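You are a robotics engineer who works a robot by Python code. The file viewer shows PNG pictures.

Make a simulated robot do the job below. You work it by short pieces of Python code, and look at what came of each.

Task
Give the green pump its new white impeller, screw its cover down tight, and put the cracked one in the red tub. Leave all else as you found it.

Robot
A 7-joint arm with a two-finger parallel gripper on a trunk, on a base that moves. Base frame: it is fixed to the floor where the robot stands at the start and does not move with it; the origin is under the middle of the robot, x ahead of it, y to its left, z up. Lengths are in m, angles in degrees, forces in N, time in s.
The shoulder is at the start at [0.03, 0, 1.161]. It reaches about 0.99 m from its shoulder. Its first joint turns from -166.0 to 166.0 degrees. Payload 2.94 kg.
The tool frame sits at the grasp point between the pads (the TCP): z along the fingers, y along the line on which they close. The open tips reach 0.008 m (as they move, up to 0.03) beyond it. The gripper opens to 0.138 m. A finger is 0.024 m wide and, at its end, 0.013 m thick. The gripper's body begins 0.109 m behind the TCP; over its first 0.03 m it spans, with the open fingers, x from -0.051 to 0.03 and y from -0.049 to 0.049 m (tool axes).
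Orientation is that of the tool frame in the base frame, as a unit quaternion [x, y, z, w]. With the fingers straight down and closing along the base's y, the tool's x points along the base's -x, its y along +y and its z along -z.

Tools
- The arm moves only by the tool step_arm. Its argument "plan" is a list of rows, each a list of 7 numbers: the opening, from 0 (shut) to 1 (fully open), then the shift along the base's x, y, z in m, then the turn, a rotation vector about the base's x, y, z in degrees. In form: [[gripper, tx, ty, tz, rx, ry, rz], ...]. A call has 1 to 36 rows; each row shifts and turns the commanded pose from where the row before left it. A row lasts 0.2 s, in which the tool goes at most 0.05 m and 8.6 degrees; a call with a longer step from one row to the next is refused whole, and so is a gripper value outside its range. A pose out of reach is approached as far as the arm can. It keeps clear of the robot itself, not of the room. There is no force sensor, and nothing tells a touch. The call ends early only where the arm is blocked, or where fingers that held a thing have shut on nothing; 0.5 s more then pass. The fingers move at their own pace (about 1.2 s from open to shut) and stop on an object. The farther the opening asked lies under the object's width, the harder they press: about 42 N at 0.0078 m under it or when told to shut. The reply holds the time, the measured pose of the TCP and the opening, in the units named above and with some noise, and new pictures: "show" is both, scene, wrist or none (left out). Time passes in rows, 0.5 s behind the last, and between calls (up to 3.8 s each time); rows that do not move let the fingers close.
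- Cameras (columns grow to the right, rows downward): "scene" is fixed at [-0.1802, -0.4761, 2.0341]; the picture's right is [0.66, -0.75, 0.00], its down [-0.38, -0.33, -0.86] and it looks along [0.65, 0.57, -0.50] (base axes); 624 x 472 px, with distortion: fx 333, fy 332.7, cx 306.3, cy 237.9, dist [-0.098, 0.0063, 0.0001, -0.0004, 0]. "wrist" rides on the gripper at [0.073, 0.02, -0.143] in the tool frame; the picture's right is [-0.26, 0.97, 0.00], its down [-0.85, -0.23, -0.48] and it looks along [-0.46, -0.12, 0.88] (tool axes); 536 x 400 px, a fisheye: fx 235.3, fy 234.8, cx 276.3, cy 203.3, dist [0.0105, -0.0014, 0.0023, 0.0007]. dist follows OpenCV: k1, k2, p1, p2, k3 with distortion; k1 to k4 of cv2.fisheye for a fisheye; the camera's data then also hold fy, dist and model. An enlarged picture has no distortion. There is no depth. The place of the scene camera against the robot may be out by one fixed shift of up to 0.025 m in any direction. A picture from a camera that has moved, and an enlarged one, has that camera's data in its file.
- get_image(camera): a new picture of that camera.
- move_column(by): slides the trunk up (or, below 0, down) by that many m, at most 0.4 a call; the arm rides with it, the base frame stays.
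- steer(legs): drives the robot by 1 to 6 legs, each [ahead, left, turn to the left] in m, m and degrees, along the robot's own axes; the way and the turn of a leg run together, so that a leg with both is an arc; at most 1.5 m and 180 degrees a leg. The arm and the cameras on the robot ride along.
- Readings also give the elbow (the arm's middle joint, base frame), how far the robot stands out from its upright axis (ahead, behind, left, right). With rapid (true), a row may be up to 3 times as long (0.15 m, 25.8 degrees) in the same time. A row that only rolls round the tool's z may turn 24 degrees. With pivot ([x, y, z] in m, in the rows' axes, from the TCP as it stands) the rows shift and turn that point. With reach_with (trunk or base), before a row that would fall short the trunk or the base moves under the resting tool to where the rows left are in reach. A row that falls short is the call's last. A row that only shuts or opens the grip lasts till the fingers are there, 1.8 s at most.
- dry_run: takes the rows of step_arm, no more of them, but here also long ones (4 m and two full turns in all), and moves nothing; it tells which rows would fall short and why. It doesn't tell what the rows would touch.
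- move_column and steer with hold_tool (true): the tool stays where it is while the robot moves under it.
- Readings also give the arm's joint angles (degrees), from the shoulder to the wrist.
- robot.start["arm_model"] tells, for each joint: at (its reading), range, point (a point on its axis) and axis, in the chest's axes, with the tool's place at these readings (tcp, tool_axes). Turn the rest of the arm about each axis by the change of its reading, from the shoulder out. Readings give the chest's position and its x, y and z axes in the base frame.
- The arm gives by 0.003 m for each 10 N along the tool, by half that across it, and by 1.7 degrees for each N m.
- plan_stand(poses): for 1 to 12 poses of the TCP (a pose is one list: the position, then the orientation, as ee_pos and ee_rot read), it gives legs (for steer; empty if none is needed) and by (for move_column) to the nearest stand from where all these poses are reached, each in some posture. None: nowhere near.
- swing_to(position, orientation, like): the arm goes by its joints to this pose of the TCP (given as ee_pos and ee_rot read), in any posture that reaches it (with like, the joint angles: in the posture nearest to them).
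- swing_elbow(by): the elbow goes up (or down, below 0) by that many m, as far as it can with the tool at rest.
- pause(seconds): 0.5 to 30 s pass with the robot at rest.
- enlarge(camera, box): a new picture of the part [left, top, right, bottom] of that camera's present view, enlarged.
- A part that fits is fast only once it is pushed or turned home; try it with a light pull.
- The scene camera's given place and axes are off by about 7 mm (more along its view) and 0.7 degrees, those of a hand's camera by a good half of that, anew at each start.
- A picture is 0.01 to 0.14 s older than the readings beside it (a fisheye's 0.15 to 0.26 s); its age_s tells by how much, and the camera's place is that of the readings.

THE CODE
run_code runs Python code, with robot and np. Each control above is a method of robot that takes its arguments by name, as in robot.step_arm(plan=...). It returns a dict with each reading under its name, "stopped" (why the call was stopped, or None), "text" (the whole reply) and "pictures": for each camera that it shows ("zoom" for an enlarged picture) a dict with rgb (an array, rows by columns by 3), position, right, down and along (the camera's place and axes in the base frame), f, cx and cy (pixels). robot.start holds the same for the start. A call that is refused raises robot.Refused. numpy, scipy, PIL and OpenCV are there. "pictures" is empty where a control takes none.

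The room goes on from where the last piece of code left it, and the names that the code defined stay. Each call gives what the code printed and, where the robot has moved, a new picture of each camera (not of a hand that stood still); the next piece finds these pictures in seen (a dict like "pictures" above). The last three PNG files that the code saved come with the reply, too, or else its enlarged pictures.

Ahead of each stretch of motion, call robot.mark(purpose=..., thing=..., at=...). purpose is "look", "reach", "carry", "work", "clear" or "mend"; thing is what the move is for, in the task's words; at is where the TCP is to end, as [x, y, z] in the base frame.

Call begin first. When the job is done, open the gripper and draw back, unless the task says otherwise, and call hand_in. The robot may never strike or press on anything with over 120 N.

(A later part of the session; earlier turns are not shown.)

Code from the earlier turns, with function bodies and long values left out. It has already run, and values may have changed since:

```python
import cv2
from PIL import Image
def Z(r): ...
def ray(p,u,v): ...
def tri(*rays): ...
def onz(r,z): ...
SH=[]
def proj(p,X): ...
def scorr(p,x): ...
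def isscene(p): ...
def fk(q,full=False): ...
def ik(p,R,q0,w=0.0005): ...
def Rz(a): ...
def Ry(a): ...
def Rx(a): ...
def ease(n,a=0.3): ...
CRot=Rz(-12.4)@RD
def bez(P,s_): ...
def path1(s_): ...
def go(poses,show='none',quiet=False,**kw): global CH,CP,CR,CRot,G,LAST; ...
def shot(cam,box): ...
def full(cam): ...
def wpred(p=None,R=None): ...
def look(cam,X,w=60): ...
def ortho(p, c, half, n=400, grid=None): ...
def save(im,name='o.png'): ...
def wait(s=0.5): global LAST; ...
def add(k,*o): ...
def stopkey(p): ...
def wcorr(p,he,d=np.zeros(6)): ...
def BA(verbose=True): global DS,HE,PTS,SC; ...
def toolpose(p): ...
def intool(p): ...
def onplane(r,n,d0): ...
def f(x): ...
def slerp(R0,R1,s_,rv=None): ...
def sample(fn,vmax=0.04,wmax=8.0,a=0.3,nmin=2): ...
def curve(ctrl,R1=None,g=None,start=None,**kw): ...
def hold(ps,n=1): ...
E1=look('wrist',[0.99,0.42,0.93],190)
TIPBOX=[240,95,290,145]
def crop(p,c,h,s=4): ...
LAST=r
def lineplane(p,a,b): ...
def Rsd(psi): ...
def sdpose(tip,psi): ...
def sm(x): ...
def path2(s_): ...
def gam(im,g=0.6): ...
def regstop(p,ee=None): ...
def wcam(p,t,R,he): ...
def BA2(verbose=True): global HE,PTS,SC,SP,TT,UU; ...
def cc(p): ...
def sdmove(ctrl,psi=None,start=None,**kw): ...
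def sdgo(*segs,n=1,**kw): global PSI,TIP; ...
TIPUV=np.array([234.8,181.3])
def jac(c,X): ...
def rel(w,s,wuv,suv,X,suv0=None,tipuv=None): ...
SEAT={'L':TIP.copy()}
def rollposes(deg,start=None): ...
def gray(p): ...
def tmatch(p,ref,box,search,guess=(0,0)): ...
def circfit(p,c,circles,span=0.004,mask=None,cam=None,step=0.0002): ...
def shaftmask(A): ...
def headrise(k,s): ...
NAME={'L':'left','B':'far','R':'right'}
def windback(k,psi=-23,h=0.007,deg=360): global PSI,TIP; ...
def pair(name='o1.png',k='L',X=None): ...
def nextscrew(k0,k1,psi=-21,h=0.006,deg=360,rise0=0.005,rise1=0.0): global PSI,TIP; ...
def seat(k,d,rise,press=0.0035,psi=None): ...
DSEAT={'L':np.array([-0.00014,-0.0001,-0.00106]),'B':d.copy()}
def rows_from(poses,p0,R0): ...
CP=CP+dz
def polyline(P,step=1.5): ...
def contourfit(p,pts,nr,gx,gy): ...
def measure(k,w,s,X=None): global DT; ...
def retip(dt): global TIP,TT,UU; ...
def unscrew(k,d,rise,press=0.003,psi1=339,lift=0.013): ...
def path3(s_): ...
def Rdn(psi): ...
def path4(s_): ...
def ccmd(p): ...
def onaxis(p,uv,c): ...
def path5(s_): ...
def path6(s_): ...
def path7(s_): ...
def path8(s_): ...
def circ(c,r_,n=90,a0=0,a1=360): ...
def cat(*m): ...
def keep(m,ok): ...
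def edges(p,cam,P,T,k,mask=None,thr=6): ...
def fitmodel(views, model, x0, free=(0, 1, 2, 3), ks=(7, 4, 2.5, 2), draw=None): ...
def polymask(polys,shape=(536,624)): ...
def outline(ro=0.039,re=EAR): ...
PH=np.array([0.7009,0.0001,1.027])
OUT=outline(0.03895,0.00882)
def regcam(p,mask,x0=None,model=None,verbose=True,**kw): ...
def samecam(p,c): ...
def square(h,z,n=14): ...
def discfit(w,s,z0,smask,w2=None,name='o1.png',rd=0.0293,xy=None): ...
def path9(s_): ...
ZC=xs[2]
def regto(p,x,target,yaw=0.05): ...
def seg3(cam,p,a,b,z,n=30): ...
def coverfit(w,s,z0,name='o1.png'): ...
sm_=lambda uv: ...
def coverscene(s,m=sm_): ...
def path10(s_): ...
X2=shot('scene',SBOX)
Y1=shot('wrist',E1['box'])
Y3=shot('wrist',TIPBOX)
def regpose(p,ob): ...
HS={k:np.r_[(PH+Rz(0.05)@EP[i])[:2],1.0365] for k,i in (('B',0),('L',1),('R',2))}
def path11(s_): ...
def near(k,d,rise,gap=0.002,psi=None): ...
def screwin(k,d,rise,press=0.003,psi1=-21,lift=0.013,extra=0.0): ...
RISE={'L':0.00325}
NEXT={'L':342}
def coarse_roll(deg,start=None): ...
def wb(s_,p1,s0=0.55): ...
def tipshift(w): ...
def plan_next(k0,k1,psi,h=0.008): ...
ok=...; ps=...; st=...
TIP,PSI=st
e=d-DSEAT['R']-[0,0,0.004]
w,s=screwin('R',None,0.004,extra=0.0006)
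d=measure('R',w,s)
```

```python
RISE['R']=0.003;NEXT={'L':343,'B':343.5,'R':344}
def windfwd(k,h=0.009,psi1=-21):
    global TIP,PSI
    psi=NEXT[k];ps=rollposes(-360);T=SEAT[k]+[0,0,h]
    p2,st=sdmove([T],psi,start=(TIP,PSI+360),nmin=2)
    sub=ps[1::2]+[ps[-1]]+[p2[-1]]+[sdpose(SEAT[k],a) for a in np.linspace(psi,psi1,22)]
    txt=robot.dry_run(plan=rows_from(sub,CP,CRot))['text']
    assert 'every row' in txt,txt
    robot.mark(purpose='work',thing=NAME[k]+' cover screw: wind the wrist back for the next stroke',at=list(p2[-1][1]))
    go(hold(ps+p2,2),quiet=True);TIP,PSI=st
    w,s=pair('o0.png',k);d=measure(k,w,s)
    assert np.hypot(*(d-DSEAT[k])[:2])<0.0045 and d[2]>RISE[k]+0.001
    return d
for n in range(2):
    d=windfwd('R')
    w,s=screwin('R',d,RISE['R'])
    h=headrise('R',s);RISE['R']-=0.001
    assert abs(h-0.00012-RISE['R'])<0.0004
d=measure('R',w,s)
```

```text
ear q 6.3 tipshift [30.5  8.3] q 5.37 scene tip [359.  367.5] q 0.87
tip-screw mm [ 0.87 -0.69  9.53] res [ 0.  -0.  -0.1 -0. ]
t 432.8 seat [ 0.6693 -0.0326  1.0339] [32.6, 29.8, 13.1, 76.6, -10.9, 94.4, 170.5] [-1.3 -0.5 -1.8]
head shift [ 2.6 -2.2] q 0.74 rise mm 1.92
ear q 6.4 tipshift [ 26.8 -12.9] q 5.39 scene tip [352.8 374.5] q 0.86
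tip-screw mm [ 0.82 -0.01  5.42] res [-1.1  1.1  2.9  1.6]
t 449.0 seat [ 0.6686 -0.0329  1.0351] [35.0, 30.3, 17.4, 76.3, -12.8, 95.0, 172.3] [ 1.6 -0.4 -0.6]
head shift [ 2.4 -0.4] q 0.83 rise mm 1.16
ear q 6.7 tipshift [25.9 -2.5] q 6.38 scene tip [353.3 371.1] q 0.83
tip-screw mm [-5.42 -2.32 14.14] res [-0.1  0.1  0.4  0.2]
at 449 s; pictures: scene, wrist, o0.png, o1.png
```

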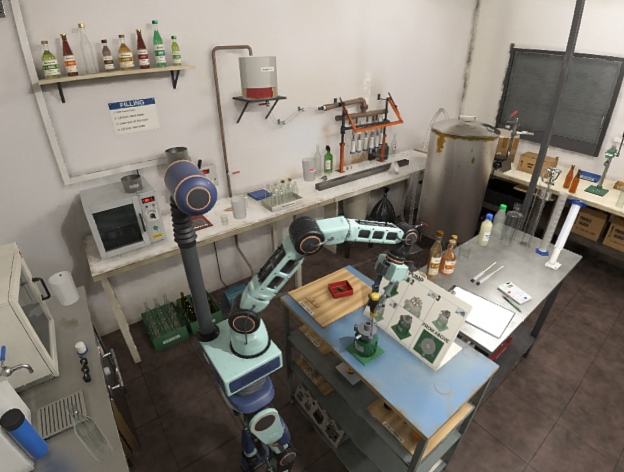

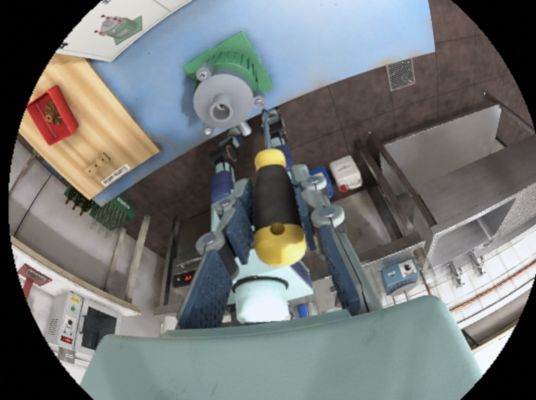

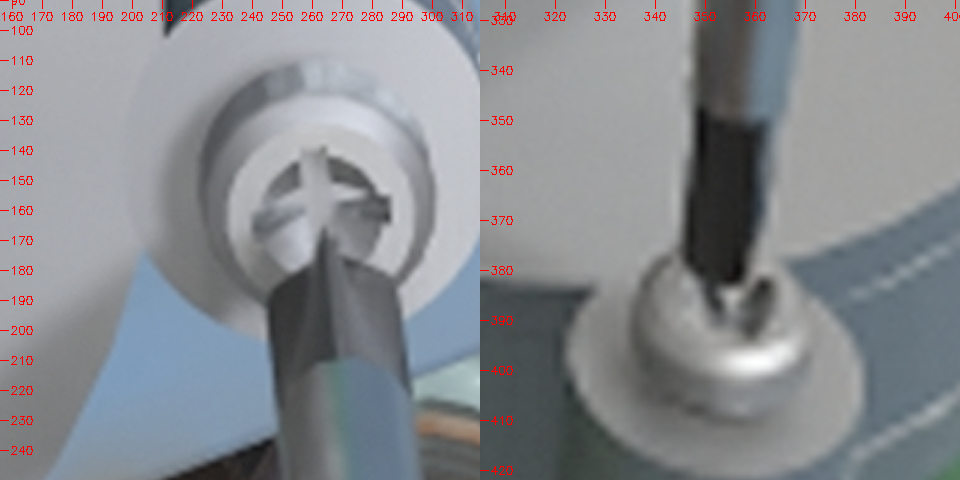

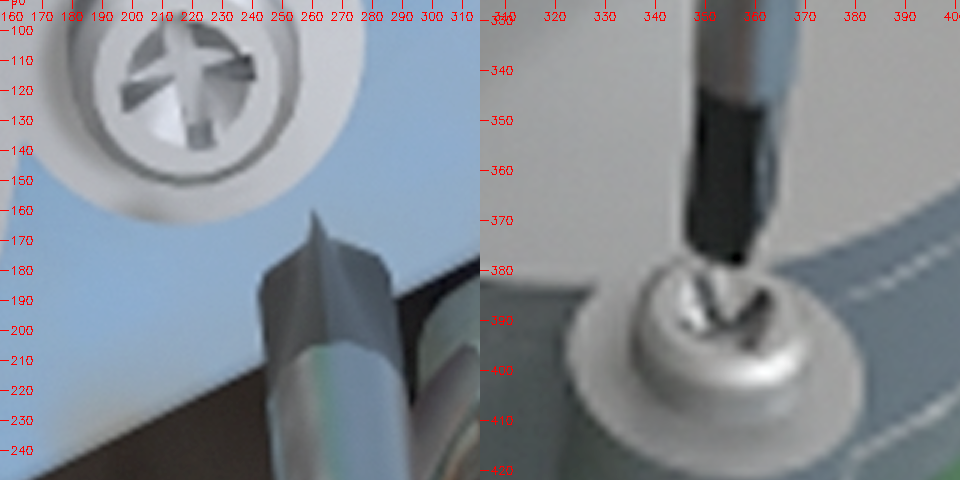

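```python
_c=[polyline(P,st_) for P,st_ in (([(260,215),(269,265)],2.0),([(219,222),(224,265)],2.0),([(220,219),(224,213.5),(229,210),(235,207),(243,206.7),(250,207.5),(255,210.5),(260,215)],0.8),([(215.5,183),(227.5,174.5)],1.2),([(239,172.5),(253,178.5)],1.2))]
CPTS=np.vstack([c[0] for c in _c]);CNR=np.vstack([c[1] for c in _c])
TB=contourfit(Y3,CPTS,CNR,range(8,20),range(-6,6))[0]-(np.array([248.6,180.5])-TIPUV);print(TB)
WS=[p for p in SH if p['cam']=='wrist' and list(p['box'])==TIPBOX]
for p in WS[-8:]: print(tipshift(p))
d=windfwd('R',psi1=-55)
w,s=screwin('R',d,RISE['R'],press=0.0035,psi1=20,lift=0,extra=0.0015)
d=measure('R',w,s)
HBOX=[255,205,305,255]
hb=shot('wrist',HBOX)
FIN=[(PSI,w,s,hb,shot('wrist',[190,40,340,190]))]
save(np.hstack([hb['rgb'],FIN[-1][4]['rgb']]),'o2.png')
```

```text
[-1.6319  0.3014]
(array([29.5573,  6.222 ]), np.float64(6.395738124847412))
(array([31.3146,  6.1153]), np.float64(6.486428737640381))
(array([30.734 , -2.0459]), np.float64(5.226016998291016))
(array([32.2561,  8.5599]), np.float64(6.6468071937561035))
(array([ 29.5024, -25.4559]), np.float64(6.4998016357421875))
(array([32.8274,  2.4377]), np.float64(6.79207706451416))
(array([32.2781,  2.3521]), np.float64(5.434567451477051))
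(array([30.2055, -2.9513]), np.float64(6.915796279907227))
ear q 6.1 tipshift [29.5 -2.8] q 5.50 scene tip [356.5 373.2] q 0.86
tip-screw mm [-0.31 -0.98  8.09] res [-0.3  0.3  0.7  0.4]
t 463.3 seat [ 0.6692 -0.0323  1.0308] [46.6, 30.0, 43.0, 86.7, -32.8, 89.2, 149.9] [1.6 0.1 4.3]
ear q 6.8 tipshift [35.7 -4.1] q 5.52 scene tip [352.2 390.1] q 0.66
tip-screw mm [ 1.13 -0.06 -1.02] res [-1.1  0.4  2.4  0.6]
at 463 s; pictures: scene, wrist, o0.png, o1.png, o2.png
```

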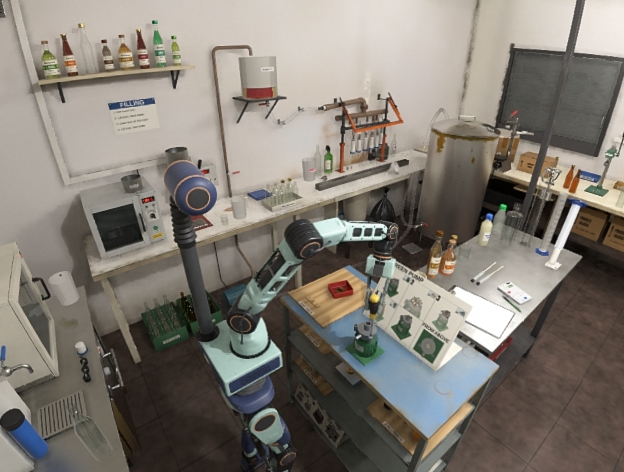

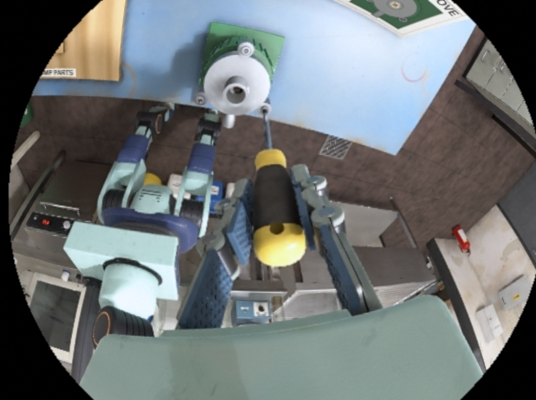

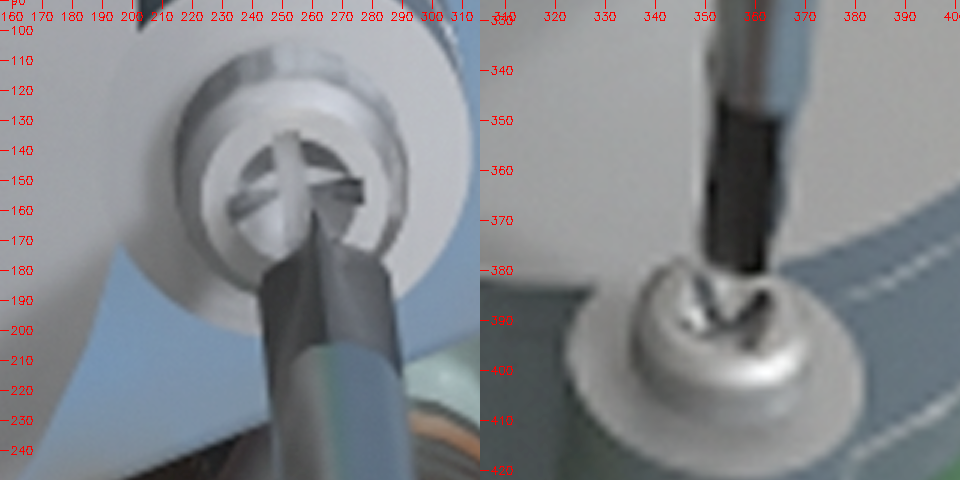

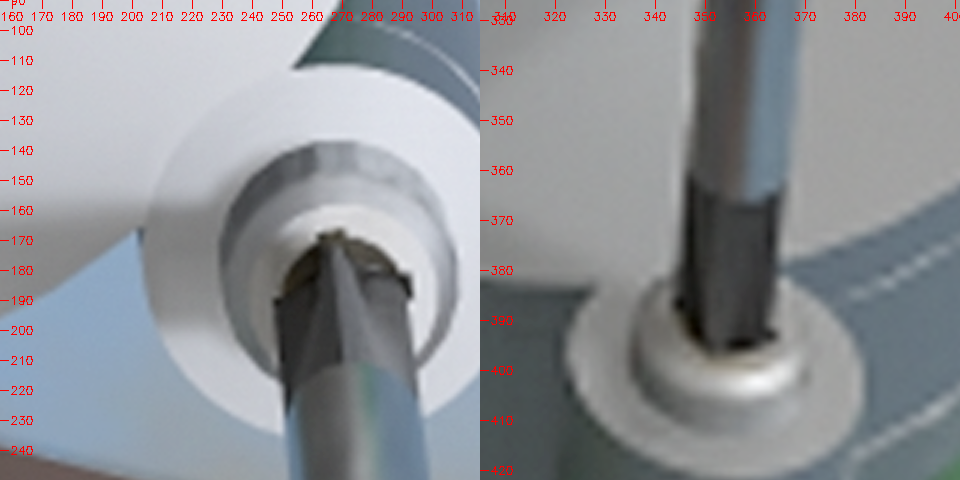

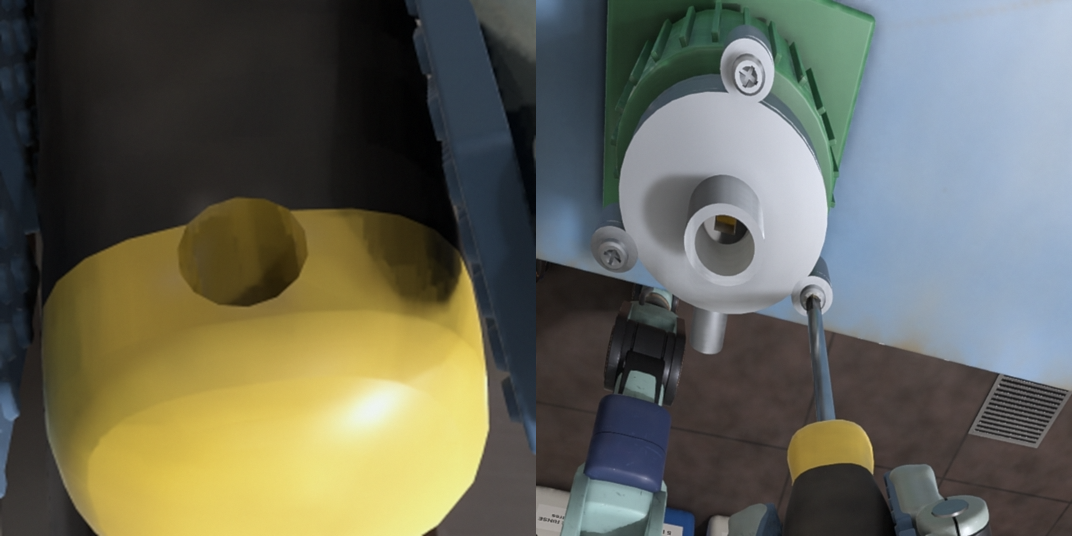

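```python
def fin(k,dpsi,dz=0.0):
    robot.mark(purpose='work',thing=NAME[k]+' cover screw: tighten',at=list(sdpose(TIP,PSI+dpsi)[1]))
    sdgo(([TIP+[0,0,dz]],PSI+dpsi,dict(wmax=5,nmin=3)))
    return finlook(k)
def handyaw(pw):
    x,e,n=fitmodel([(pw,ccmd(pw),lambda uv:~((np.abs(uv[:,0]-283)<22)&(uv[:,1]>290)))],OUT,[0.7005,0.0012,ZC-0.004,0.8],ks=(12,8,4,2.5,2));return x[:4],e
def finlook(k):
    w,s=pair('o1.png',k);hb=shot('wrist',HBOX);pw=shot('wrist',[190,40,340,190]);FIN.append((PSI,w,s,hb,pw))
    print('psi',PSI,'hole',tmatch(hb,FIN[0][3],(170,215,320,315),70),'pump in cmd frame',handyaw(pw));coverscene(s,None);headrise(k,s)
    save(np.vstack([np.hstack([gam(crop(f[1],(268,186),44,4),0.7) for f in FIN[-3:]]),np.hstack([cv2.resize(f[3]['rgb'],(352,352)) for f in FIN[-3:]])]),'o1.png')
    return w,s
print(handyaw(FIN[0][4]));headrise('R',FIN[0][2]);coverscene(FIN[0][2],None)
w,s=fin('R',-14)
```

```text
(array([0.6993, 0.0019, 1.0279, 0.159 ]), 0.24)
head shift [-0.4  1.9] q 0.68 rise mm 0.18
cover off mm [-0.09  0.24] yaw 0.19 0.25 227
t 464.4 pos [ 0.6778 -0.029   1.1961] err mm [1.  1.1 3.5] rot err [-0.86  0.   -1.03] op 0.0324 q [ 45.   31.6  39.4  82.8 -28.8  91.8 160. ] chz 1.23 None
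psi 6 hole (array([-0.1087, -0.0333]), 0.8735277652740479) pump in cmd frame (array([0.6992, 0.0018, 1.0283, 0.2177]), 0.24)
cover off mm [-0.09  0.24] yaw 0.18 0.25 227
head shift [-0.1  2.1] q 0.68 rise mm 0.09
at 464 s; pictures: scene, wrist, o1.png
```

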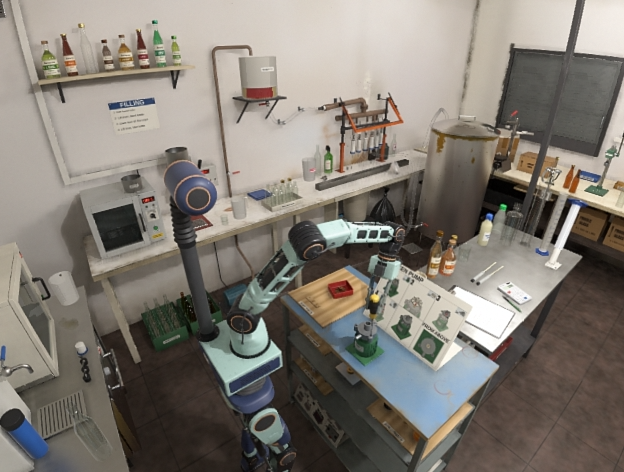

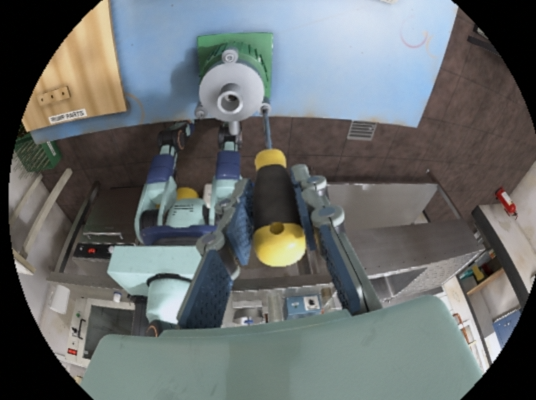

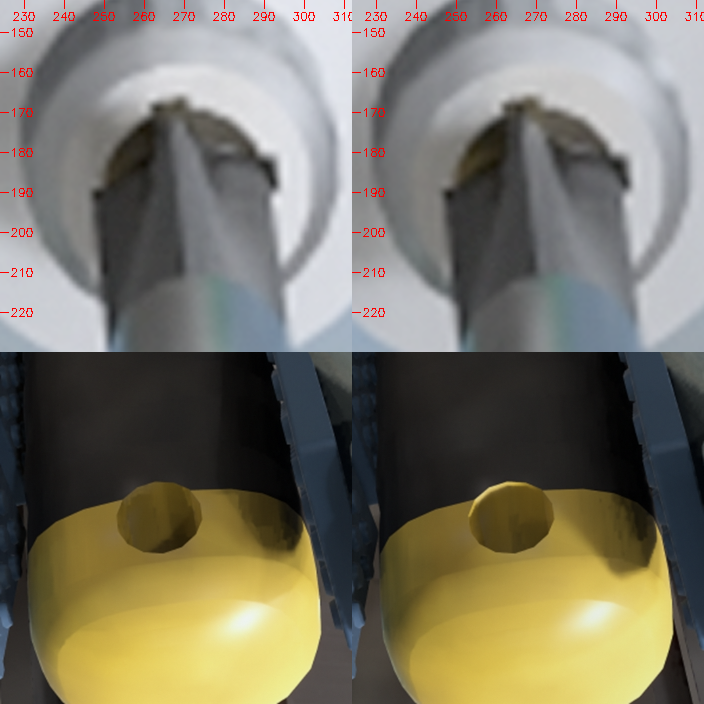

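```python
w,s=fin('R',-16)
```

```text
t 465.8 pos [ 0.6782 -0.031   1.1969] err mm [1.1 1.3 4.3] rot err [-0.73 -0.11 -0.91] op 0.0324 q [ 40.5  32.   29.4  78.8 -20.9  93.1 169. ] chz 1.2301 None
psi -10 hole (array([-0.3867,  1.0612]), 0.8591229915618896) pump in cmd frame (array([0.699 , 0.0021, 1.0286, 0.7481]), 0.25)
cover off mm [-0.09  0.24] yaw 0.19 0.24 228
head shift [-0.1  2.4] q 0.68 rise mm -0.01
at 466 s; pictures: scene, wrist, o1.png
```

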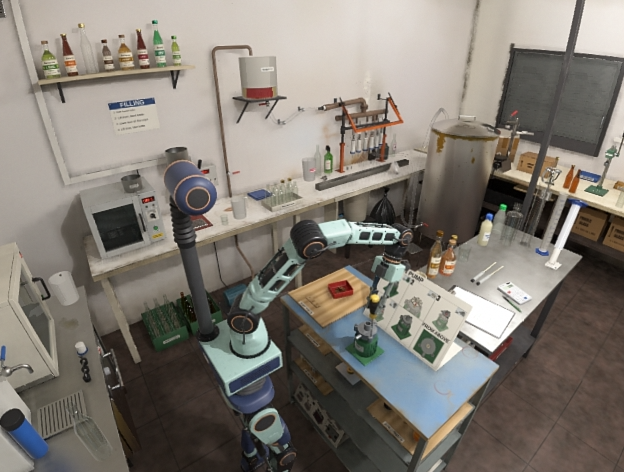

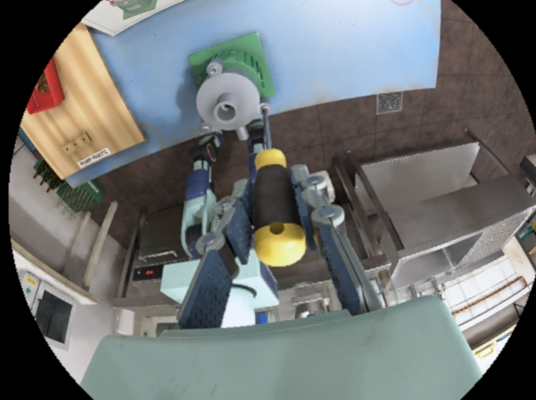

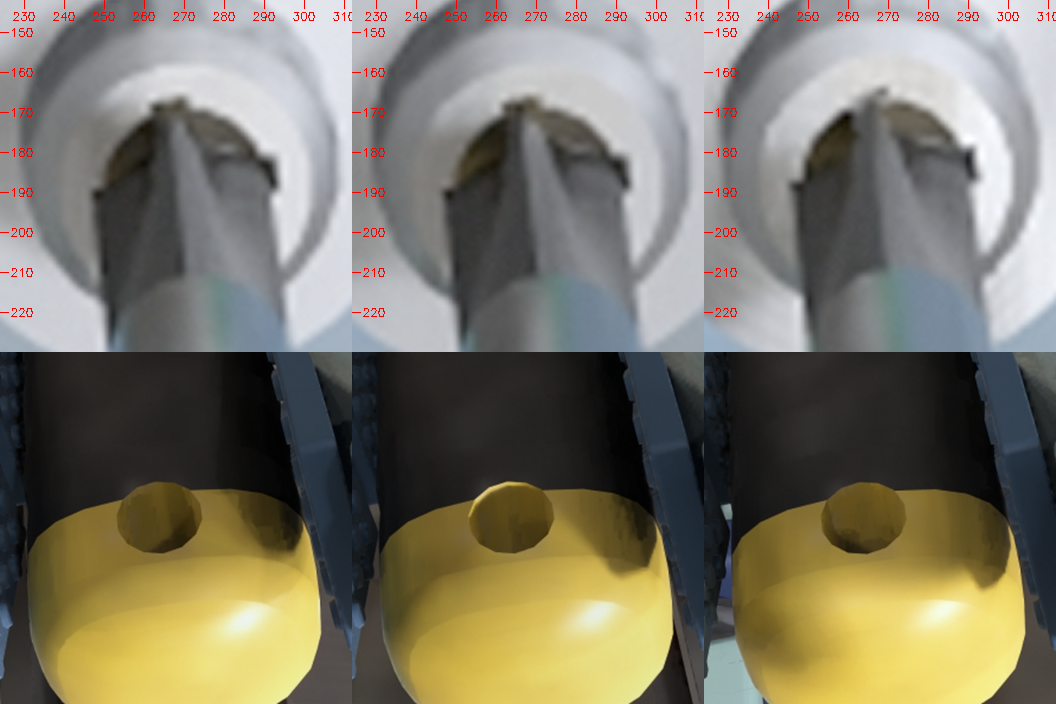

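```python
w,s=fin('R',-16)
```

```text
t 467.3 pos [ 0.6765 -0.0348  1.1964] err mm [-0.3 -0.3  3.8] rot err [-0.45 -0.13 -0.68] op 0.0324 q [ 26.8  31.    4.3  76.3  -5.9  92.8 172.2] chz 1.2323 None
psi -26 hole (array([0.1021, 2.0095]), 0.8304955959320068) pump in cmd frame (array([0.6993, 0.002 , 1.0283, 0.6616]), 0.25)
cover off mm [-0.09  0.24] yaw 0.18 0.24 228
head shift [-0.8  2.1] q 0.65 rise mm 0.12
at 467 s; pictures: scene, wrist, o1.png
```

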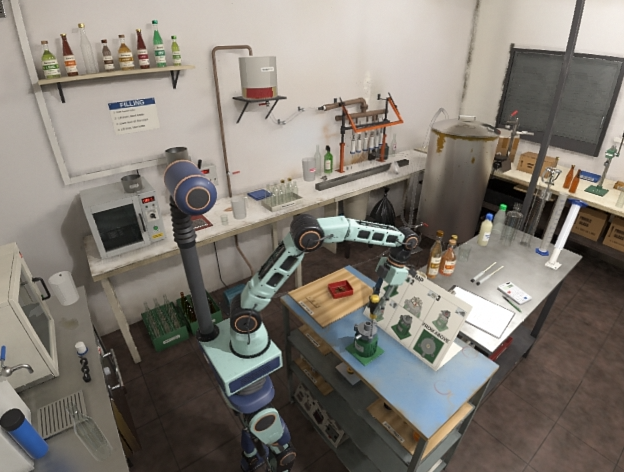

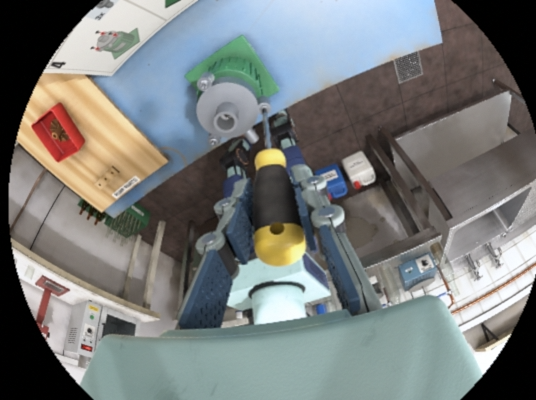

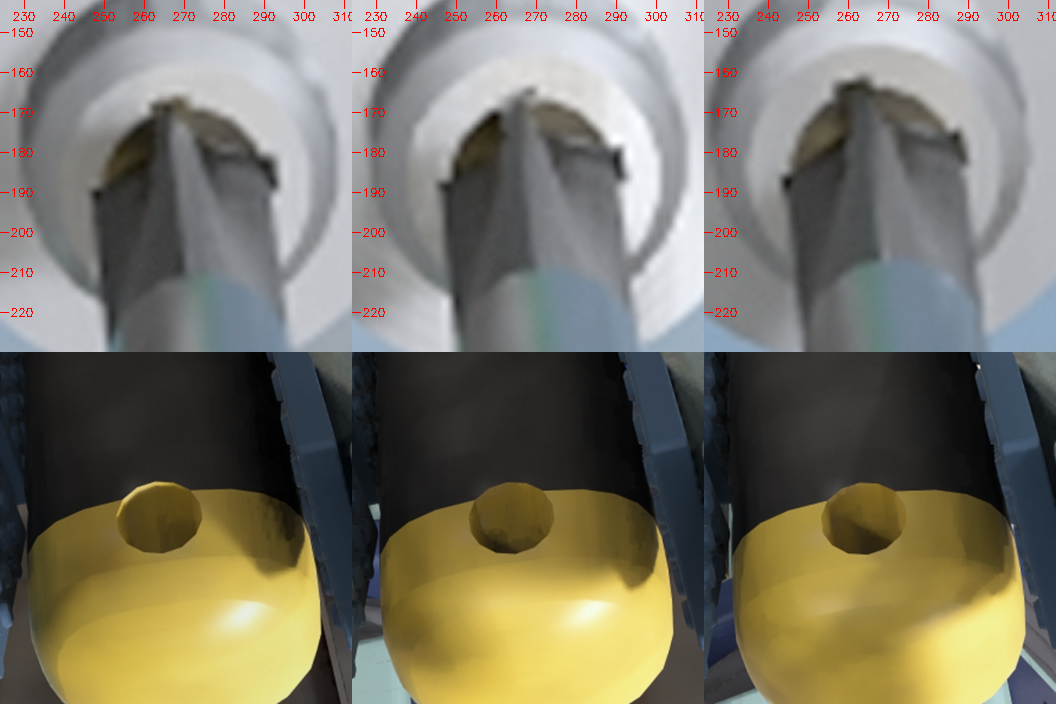

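```python
print(robot.dry_run(plan=rows_from([sdpose(TIP,a) for a in range(-30,-86,-5)],CP,CRot))['text'])
w,s=fin('R',-16)
```

```text
would fall short: row 12 (row 12: joint 6, 7 at its end (1 is at the shoulder); short by 0.001 m and 5.0 degrees; another posture of the arm reaches the last pose; with reach_with the robot looks for a place from which the rows are in reach)
t 468.7 pos [ 0.6765 -0.0373  1.197 ] err mm [ 0.6 -0.8  4.4] rot err [-0.23  0.05 -0.33] op 0.0324 q [  7.9  34.4 -30.4  75.3  13.6  94.9 171.8] chz 1.2322 None
psi -42 hole (array([1.2593, 3.3462]), 0.9402914047241211) pump in cmd frame (array([0.6997, 0.0016, 1.028 , 0.0698]), 0.24)
cover off mm [-0.09  0.24] yaw 0.19 0.24 229
head shift [-1.1  2.3] q 0.61 rise mm 0.00
at 469 s; pictures: scene, wrist, o1.png
```

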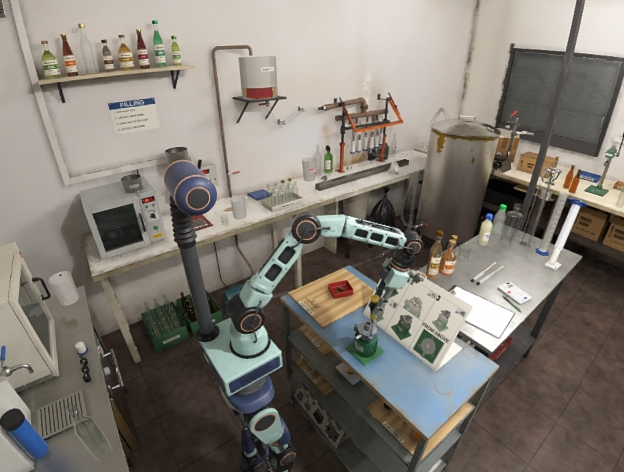

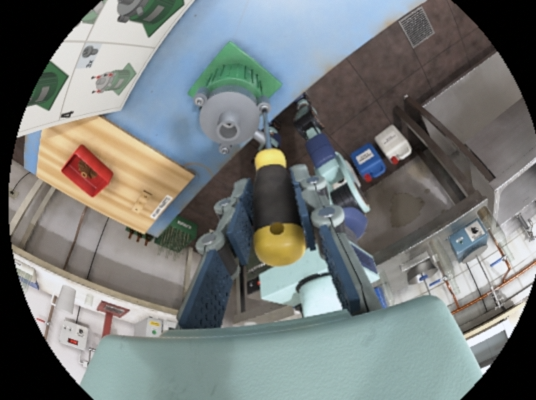

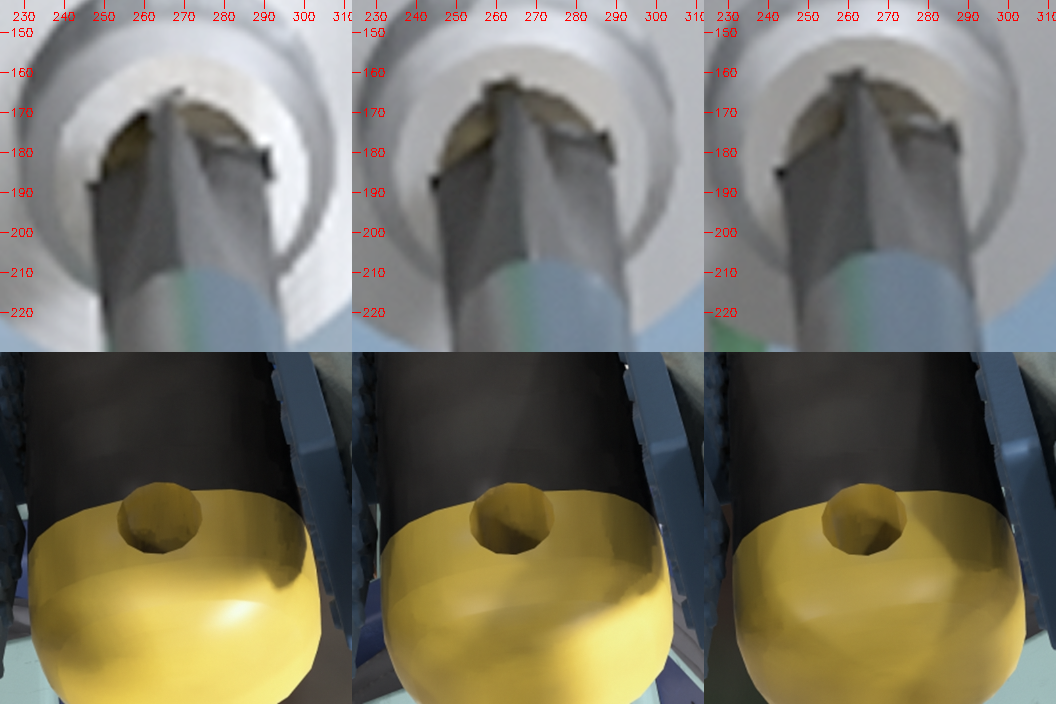

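```python
w,s=fin('R',-14)
```

```text
t 469.8 pos [ 0.6763 -0.0393  1.1966] err mm [ 1.6 -1.3  4. ] rot err [0.14 0.34 0.16] op 0.0324 q [ -2.9  42.4 -56.   75.2  31.  100.5 171.8] chz 1.232 None
psi -56 hole (array([1.8099, 6.0754]), 0.9582267999649048) pump in cmd frame (array([0.7002, 0.0009, 1.0275, 0.0074]), 0.24)
cover off mm [-0.08  0.23] yaw 0.18 0.25 225
head shift [0.9 2.4] q 0.63 rise mm -0.01
at 470 s; pictures: scene, wrist, o1.png
```

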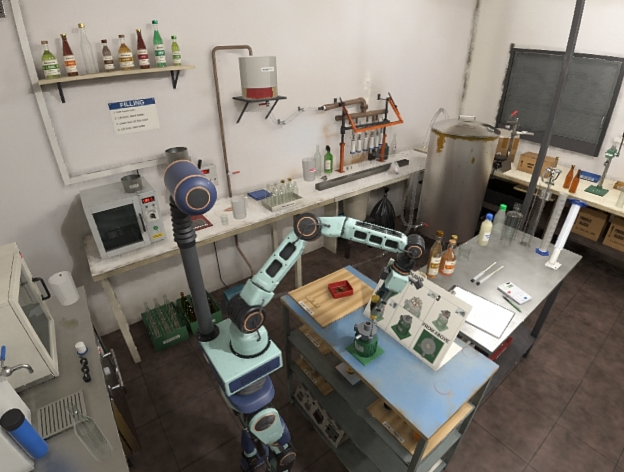

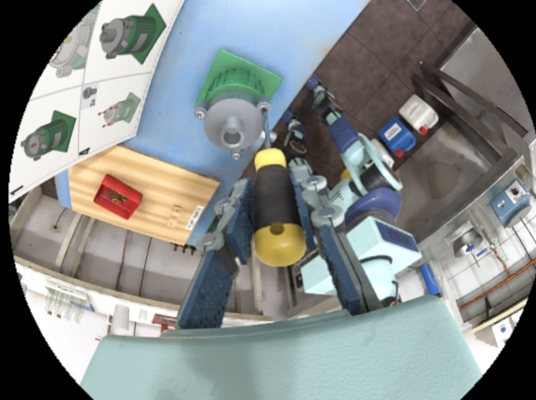

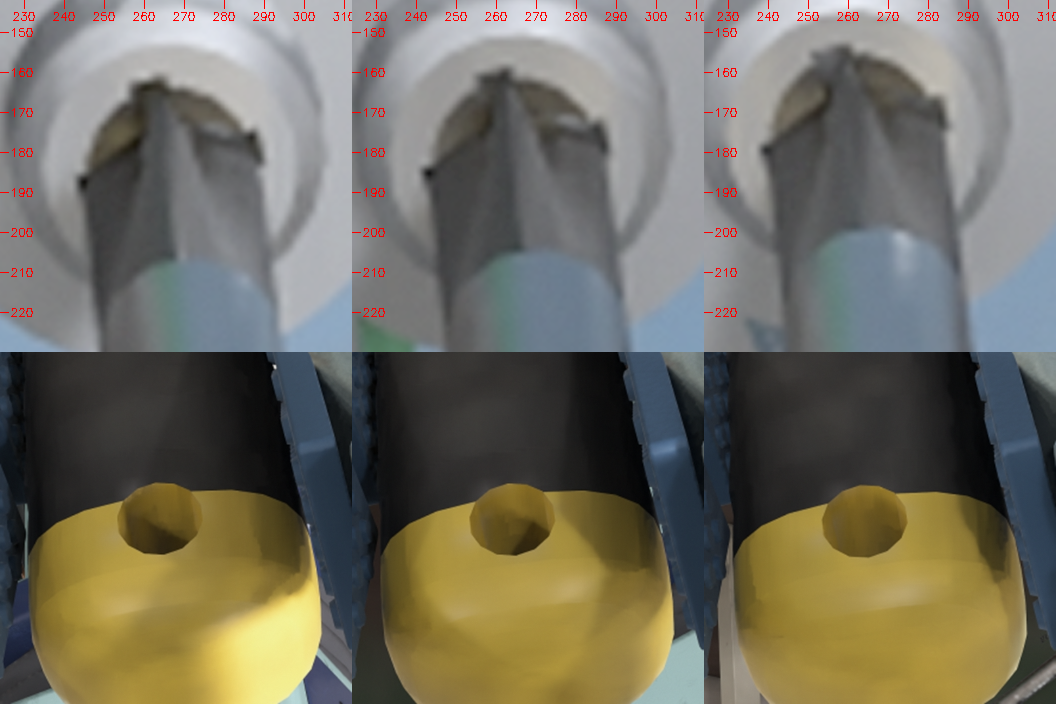

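```python
w,s=fin('R',-12,-0.0008)
```

```text
t 471.0 pos [ 0.6745 -0.0391  1.1963] err mm [ 1.1 -0.   4.5] rot err [0.04 0.16 0.24] op 0.0309 q [ -8.5  52.2 -76.3  77.4  46.6 107.6 171.7] chz 1.2323 None
psi -68 hole (array([-20.3925,  14.918 ]), 0.9018104672431946) pump in cmd frame (array([ 0.7004,  0.0005,  1.0273, -0.1077]), 0.24)
cover off mm [-0.08  0.21] yaw 0.15 0.25 228
head shift [0.8 2.4] q 0.65 rise mm -0.02
at 471 s; pictures: scene, wrist, o1.png
```

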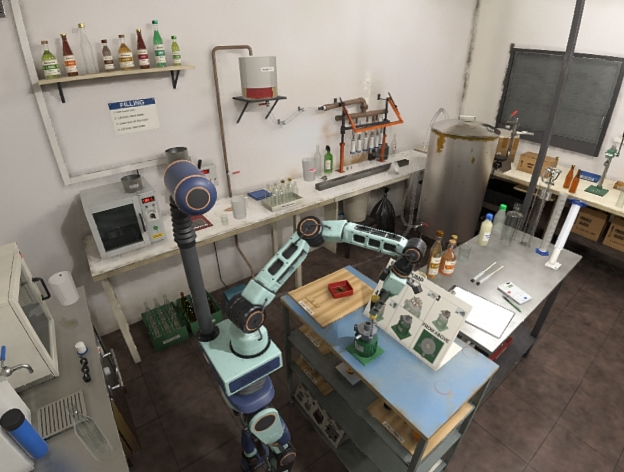

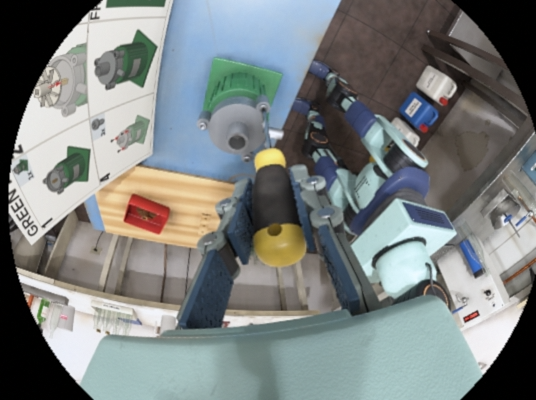

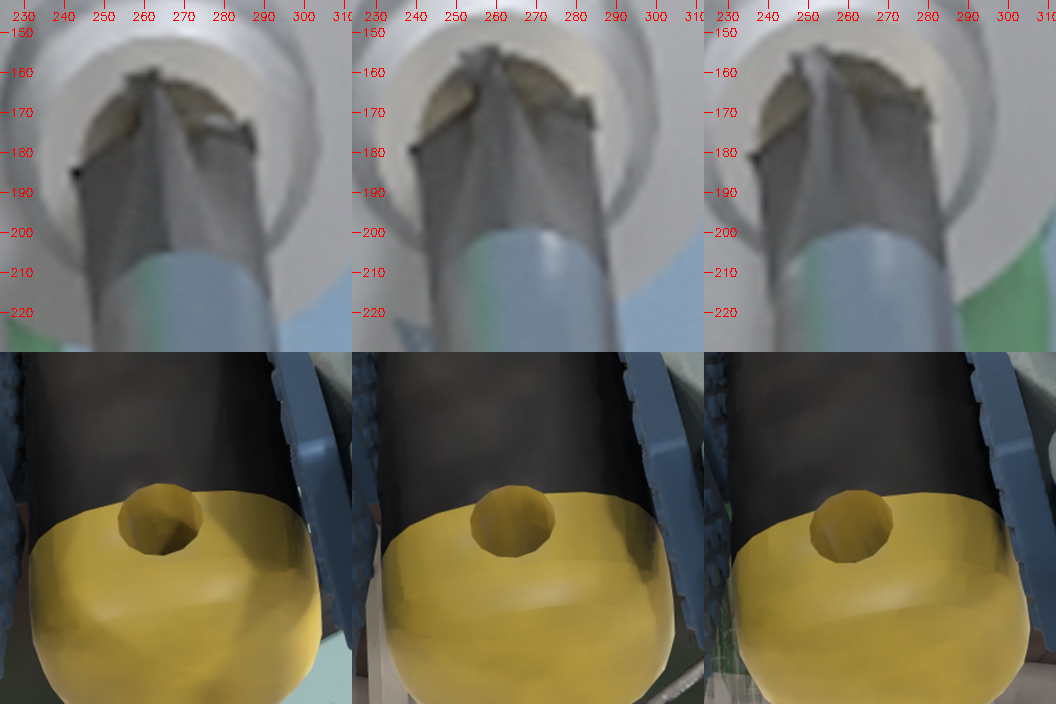

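```python
robot.mark(purpose='clear',thing='right cover screw',at=list(CP+[0,0,0.016]))
SEAT['R']=TIP+[0,0,0.002];RISE['R']=0.0
U=TIP+[0,0,0.018]
sdgo(([TIP+[0,0,0.002]],PSI+5,dict(nmin=2)),([U],None,dict(nmin=4)),n=2)
w,s=pair('o1.png','R');d=measure('R',w,s);headrise('R',s)
Z1=shot('wrist',E1['box']);Z2=look('scene',CP,60)
save(np.hstack([Y1['rgb'],Z1['rgb']]),'o2.png');save(Z2['rgb'],'o3.png')
```

```text
t 472.7 pos [ 0.6727 -0.0383  1.2103] err mm [-1.3  0.4  0.5] rot err [-0.4   0.54 -0.89] op 0.0309 q [ -9.1  51.  -76.3  76.1  44.3 108.5 169.4] chz 1.2322 None
ear q 5.7 tipshift [25.6 -8.4] q 6.64 scene tip [354.1 341.3] q 0.63
tip-screw mm [-1.85 -2.5  20.94] res [-0.7  5.1  8.4  7.6]
head shift [-2.3  3. ] q 0.61 rise mm -0.28
at 473 s; pictures: scene, wrist, o1.png, o2.png, o3.png
```

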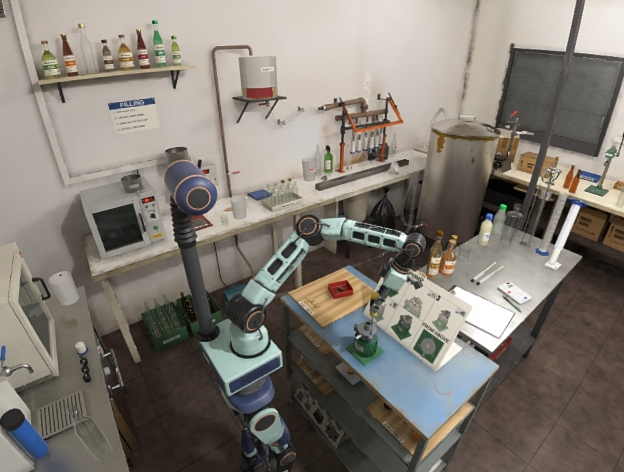

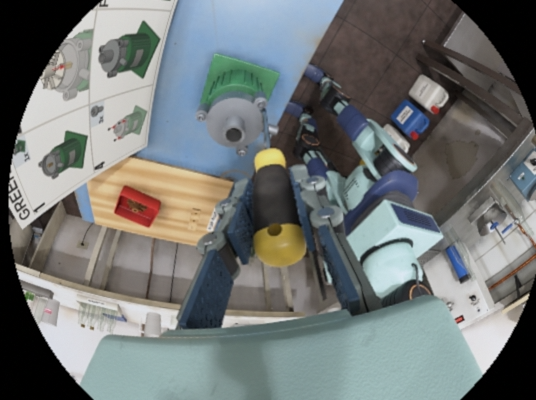

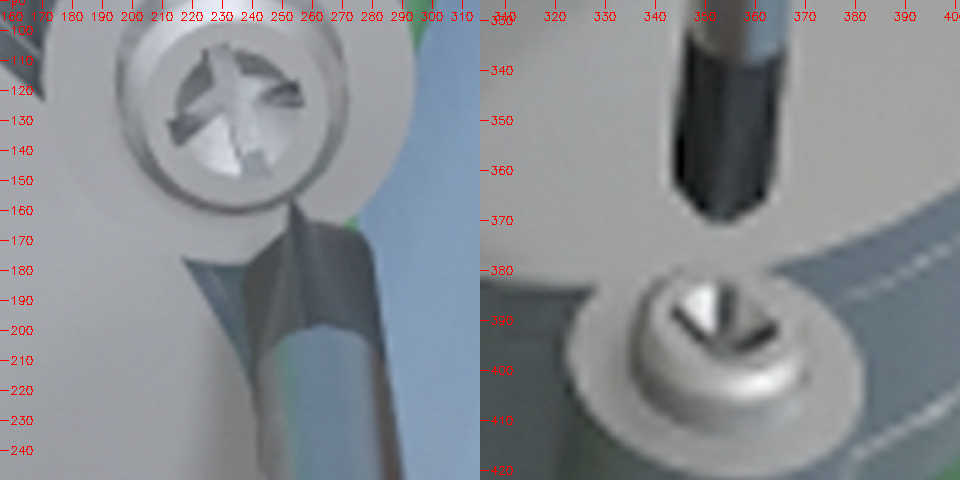

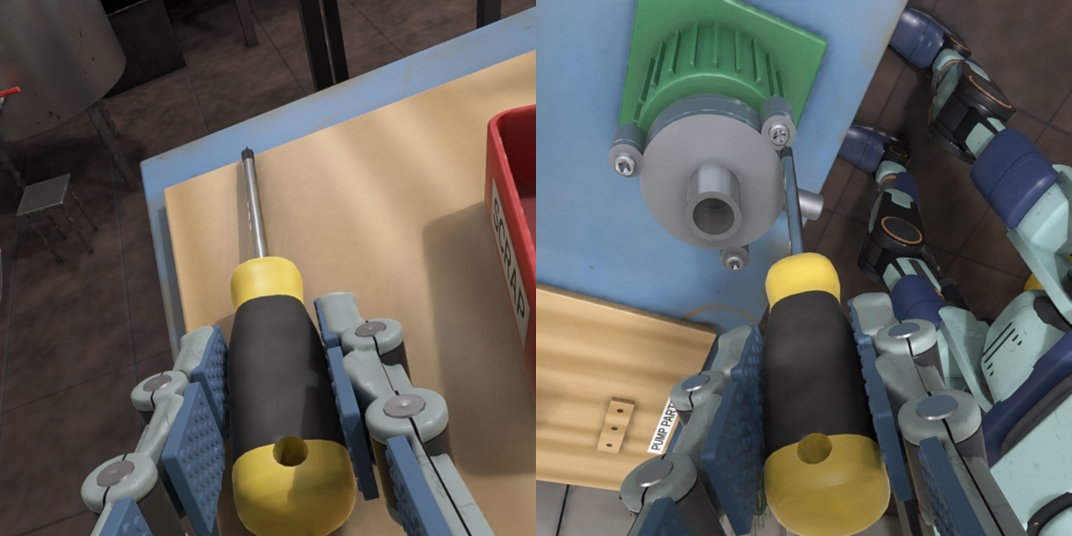

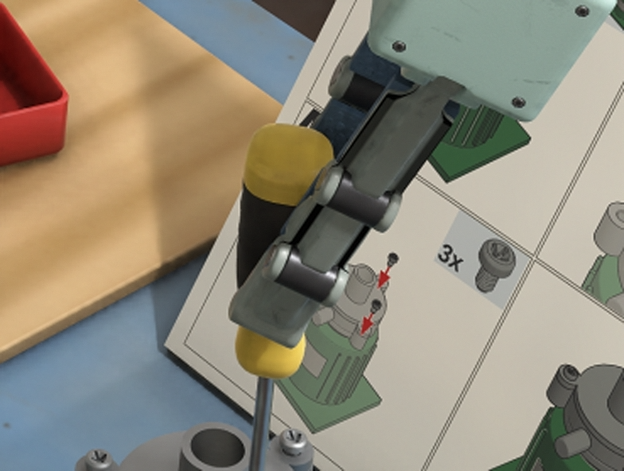

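```python
DT=np.array([257.8,172.8])-TIPUV;retip(DT)
def bladeangle(uvs):
    g_,p_,R_=sdpose([0,0,0],0);c_=wcam(Y3,p_,R_,HE)
    t,l,r_=[onz(ray(c_,*uv),0) for uv in uvs];d=l-r_;d2=t-(l+r_)/2
    return np.degrees(np.arctan2(d[1],d[0]))-90,np.degrees(np.arctan2(d2[1],d2[0]))
print(bladeangle([(252.5,157),(238.7,178),(277,167.3)]))
pw=shot('wrist',[160,45,310,195]);xv=fitmodel([(pw,ccmd(pw),None)],OUT,[0.7005,0.0005,ZC,0.8],ks=(12,8,4,2.5,2));print(xv)
cV=regto(pw,xv[0],np.r_[PH[:2]+[-.0001,.0002],ZC],0.22)
V2=[look('wrist',HS[k],40) for k in 'LBR']
save(np.hstack([gam(ortho(samecam(v,cV),HS[k]+[0,0,RISE[k]],0.006,350,0.001)) for v,k in zip(V2,'LBR')]+[gam(crop(w,(258,180),35,5))]),'o1.png')
```

```text
TT change [ 1.9 -0.1 -0.7]
(np.float64(-1.170309947543359), np.float64(1.7842328955641533))
(array([0.7023, 0.0009, 1.0323, 1.2947, 0.    , 0.    , 1.    ]), 0.25, 254)
at 473 s; pictures: o1.png
```

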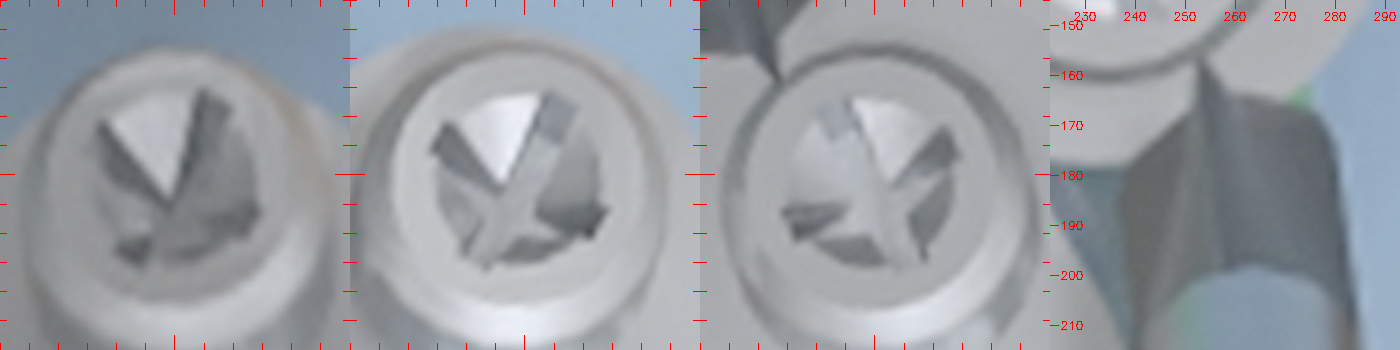

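```python
_c=[polyline(P,st_) for P,st_ in (([(241,215),(246,262)],2.0),([(284,210),(291,258)],2.0),([(241.5,212),(245,206),(251,202),(257,199.3),(264,198.3),(271,199),(278,202),(283,207)],0.8),([(239,177),(249,167)],1.0),([(262,163.7),(275,166),(279,172)],1.0))]
CPTS=np.vstack([c[0] for c in _c])-DT;CNR=np.vstack([c[1] for c in _c])
TB=contourfit(w,CPTS,CNR,range(20,27),range(-12,-5))[0]-DT;print(TB)
def tipshift(w):
    d_,q=contourfit(w,CPTS,CNR,range(int(DT[0])-10,int(DT[0])+11),range(int(DT[1])-13,int(DT[1])+14));return d_-TB,q
NEXT={'L':334,'B':333}
def over_and_wind(k0,k1,psi_mid,extra_check=-32):
    global TIP,PSI
    T=np.r_[(SEAT[k0]+HS[k1]-HS[k0])[:2],SEAT[k0][2]+RISE[k1]+0.015]
    m=(HS[k0]+HS[k1])/2-PH;m[2]=0;m=PH+m/np.linalg.norm(m)*0.075;m[2]=T[2]+0.006
    p1,st=sdmove([m,T],psi_mid,vmax=0.02)
    ps=rollposes(-360,p1[-1])
    p2,st=sdmove([T-[0,0,0.005]],NEXT[k1],start=(T,psi_mid+360),nmin=2)
    sub=p1[2::3]+[p1[-1]]+ps[1::2]+[ps[-1],p2[-1]]+[sdpose(T-[0,0,0.013],a) for a in np.linspace(NEXT[k1],extra_check,18)]
    txt=robot.dry_run(plan=rows_from(sub,CP,CRot))['text'];print(txt);assert 'every row' in txt
    robot.mark(purpose='reach',thing=NAME[k1]+' cover screw with the screwdriver',at=list(p2[-1][1]))
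    go(hold(p1+ps+p2,2));TIP,PSI=st
    w,s=pair('o0.png',k1);return measure(k1,w,s)
d=over_and_wind('R','B',-30)
```

```text
[0.7746 0.2557]
every row is in reach
t 478.8 pos [ 0.7502 -0.0072  1.2064] err mm [ 0.1  0.5 -0.7] rot err [-0.53  0.31 -1.33] op 0.0309 q [  32.    41.8   27.2   60.3  -16.1  102.3 -172.4] chz 1.2321 None
ear q 6.4 tipshift [21.  -8.2] q 6.08 scene tip [407.4 192.5] q 0.81
tip-screw mm [-1.49  0.9   9.38] res [-0.1  0.1  0.2  0.2]
at 479 s; pictures: scene, wrist, o0.png
```

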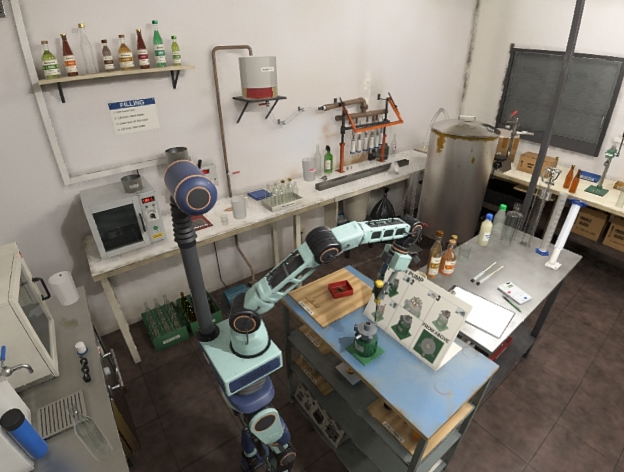

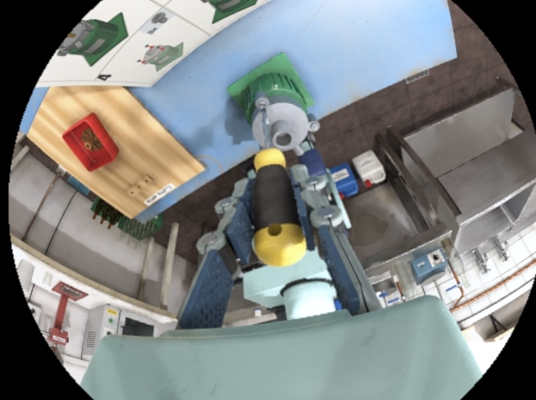

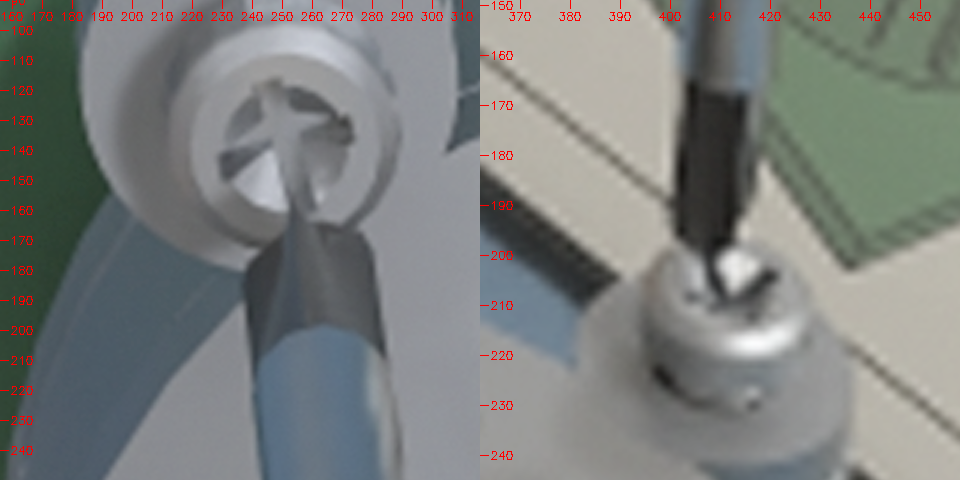

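```python
DSEAT['B']=np.array([0.0003,-0.0001,-0.0007])
for n in range(3):
    if n: d=windfwd('B',psi1=-31)
    w,s=screwin('B',d,RISE['B'],psi1=-31)
    h=headrise('B',s);RISE['B']-=0.001
    assert abs(h-0.00013-RISE['B'])<0.0004
d=measure('B',w,s)
```

```text
t 490.3 seat [ 0.7461 -0.0072  1.0344] [6.8, 41.7, -23.5, 59.1, 12.0, 102.3, 172.7] [ 0.8 -0.5 -0.8]
head shift [ 3.  -3.4] q 0.86 rise mm 2.48
ear q 6.6 tipshift [ 22.  -10.3] q 6.50 scene tip [413.9 197.9] q 0.80
tip-screw mm [-0.16 -0.82  7.21] res [ 0. -0. -0. -0.]
t 506.7 seat [ 0.7465 -0.0065  1.0337] [6.5, 42.1, -23.9, 58.6, 12.3, 102.6, 172.6] [ 1.6 -0.8 -1.2]
head shift [ 2.7 -0.9] q 0.86 rise mm 1.38
ear q 6.9 tipshift [ 27.  -11.3] q 6.36 scene tip [417.  198.5] q 0.79
tip-screw mm [ 0.67 -1.85  6.71] res [-0.3  0.4  1.   0.6]
t 522.7 seat [ 0.7461 -0.0047  1.0325] [5.6, 41.7, -25.3, 59.8, 13.1, 101.9, 172.4] [ 1.2  0.2 -0.8]
head shift [2.5 1.5] q 0.84 rise mm 0.36
ear q 6.7 tipshift [29.8 -5.8] q 6.26 scene tip [407.6 189.6] q 0.78
tip-screw mm [-0.05  1.52  9.02] res [-0.2  0.3  0.7  0.4]
at 523 s; pictures: scene, wrist, o0.png, o1.png
```

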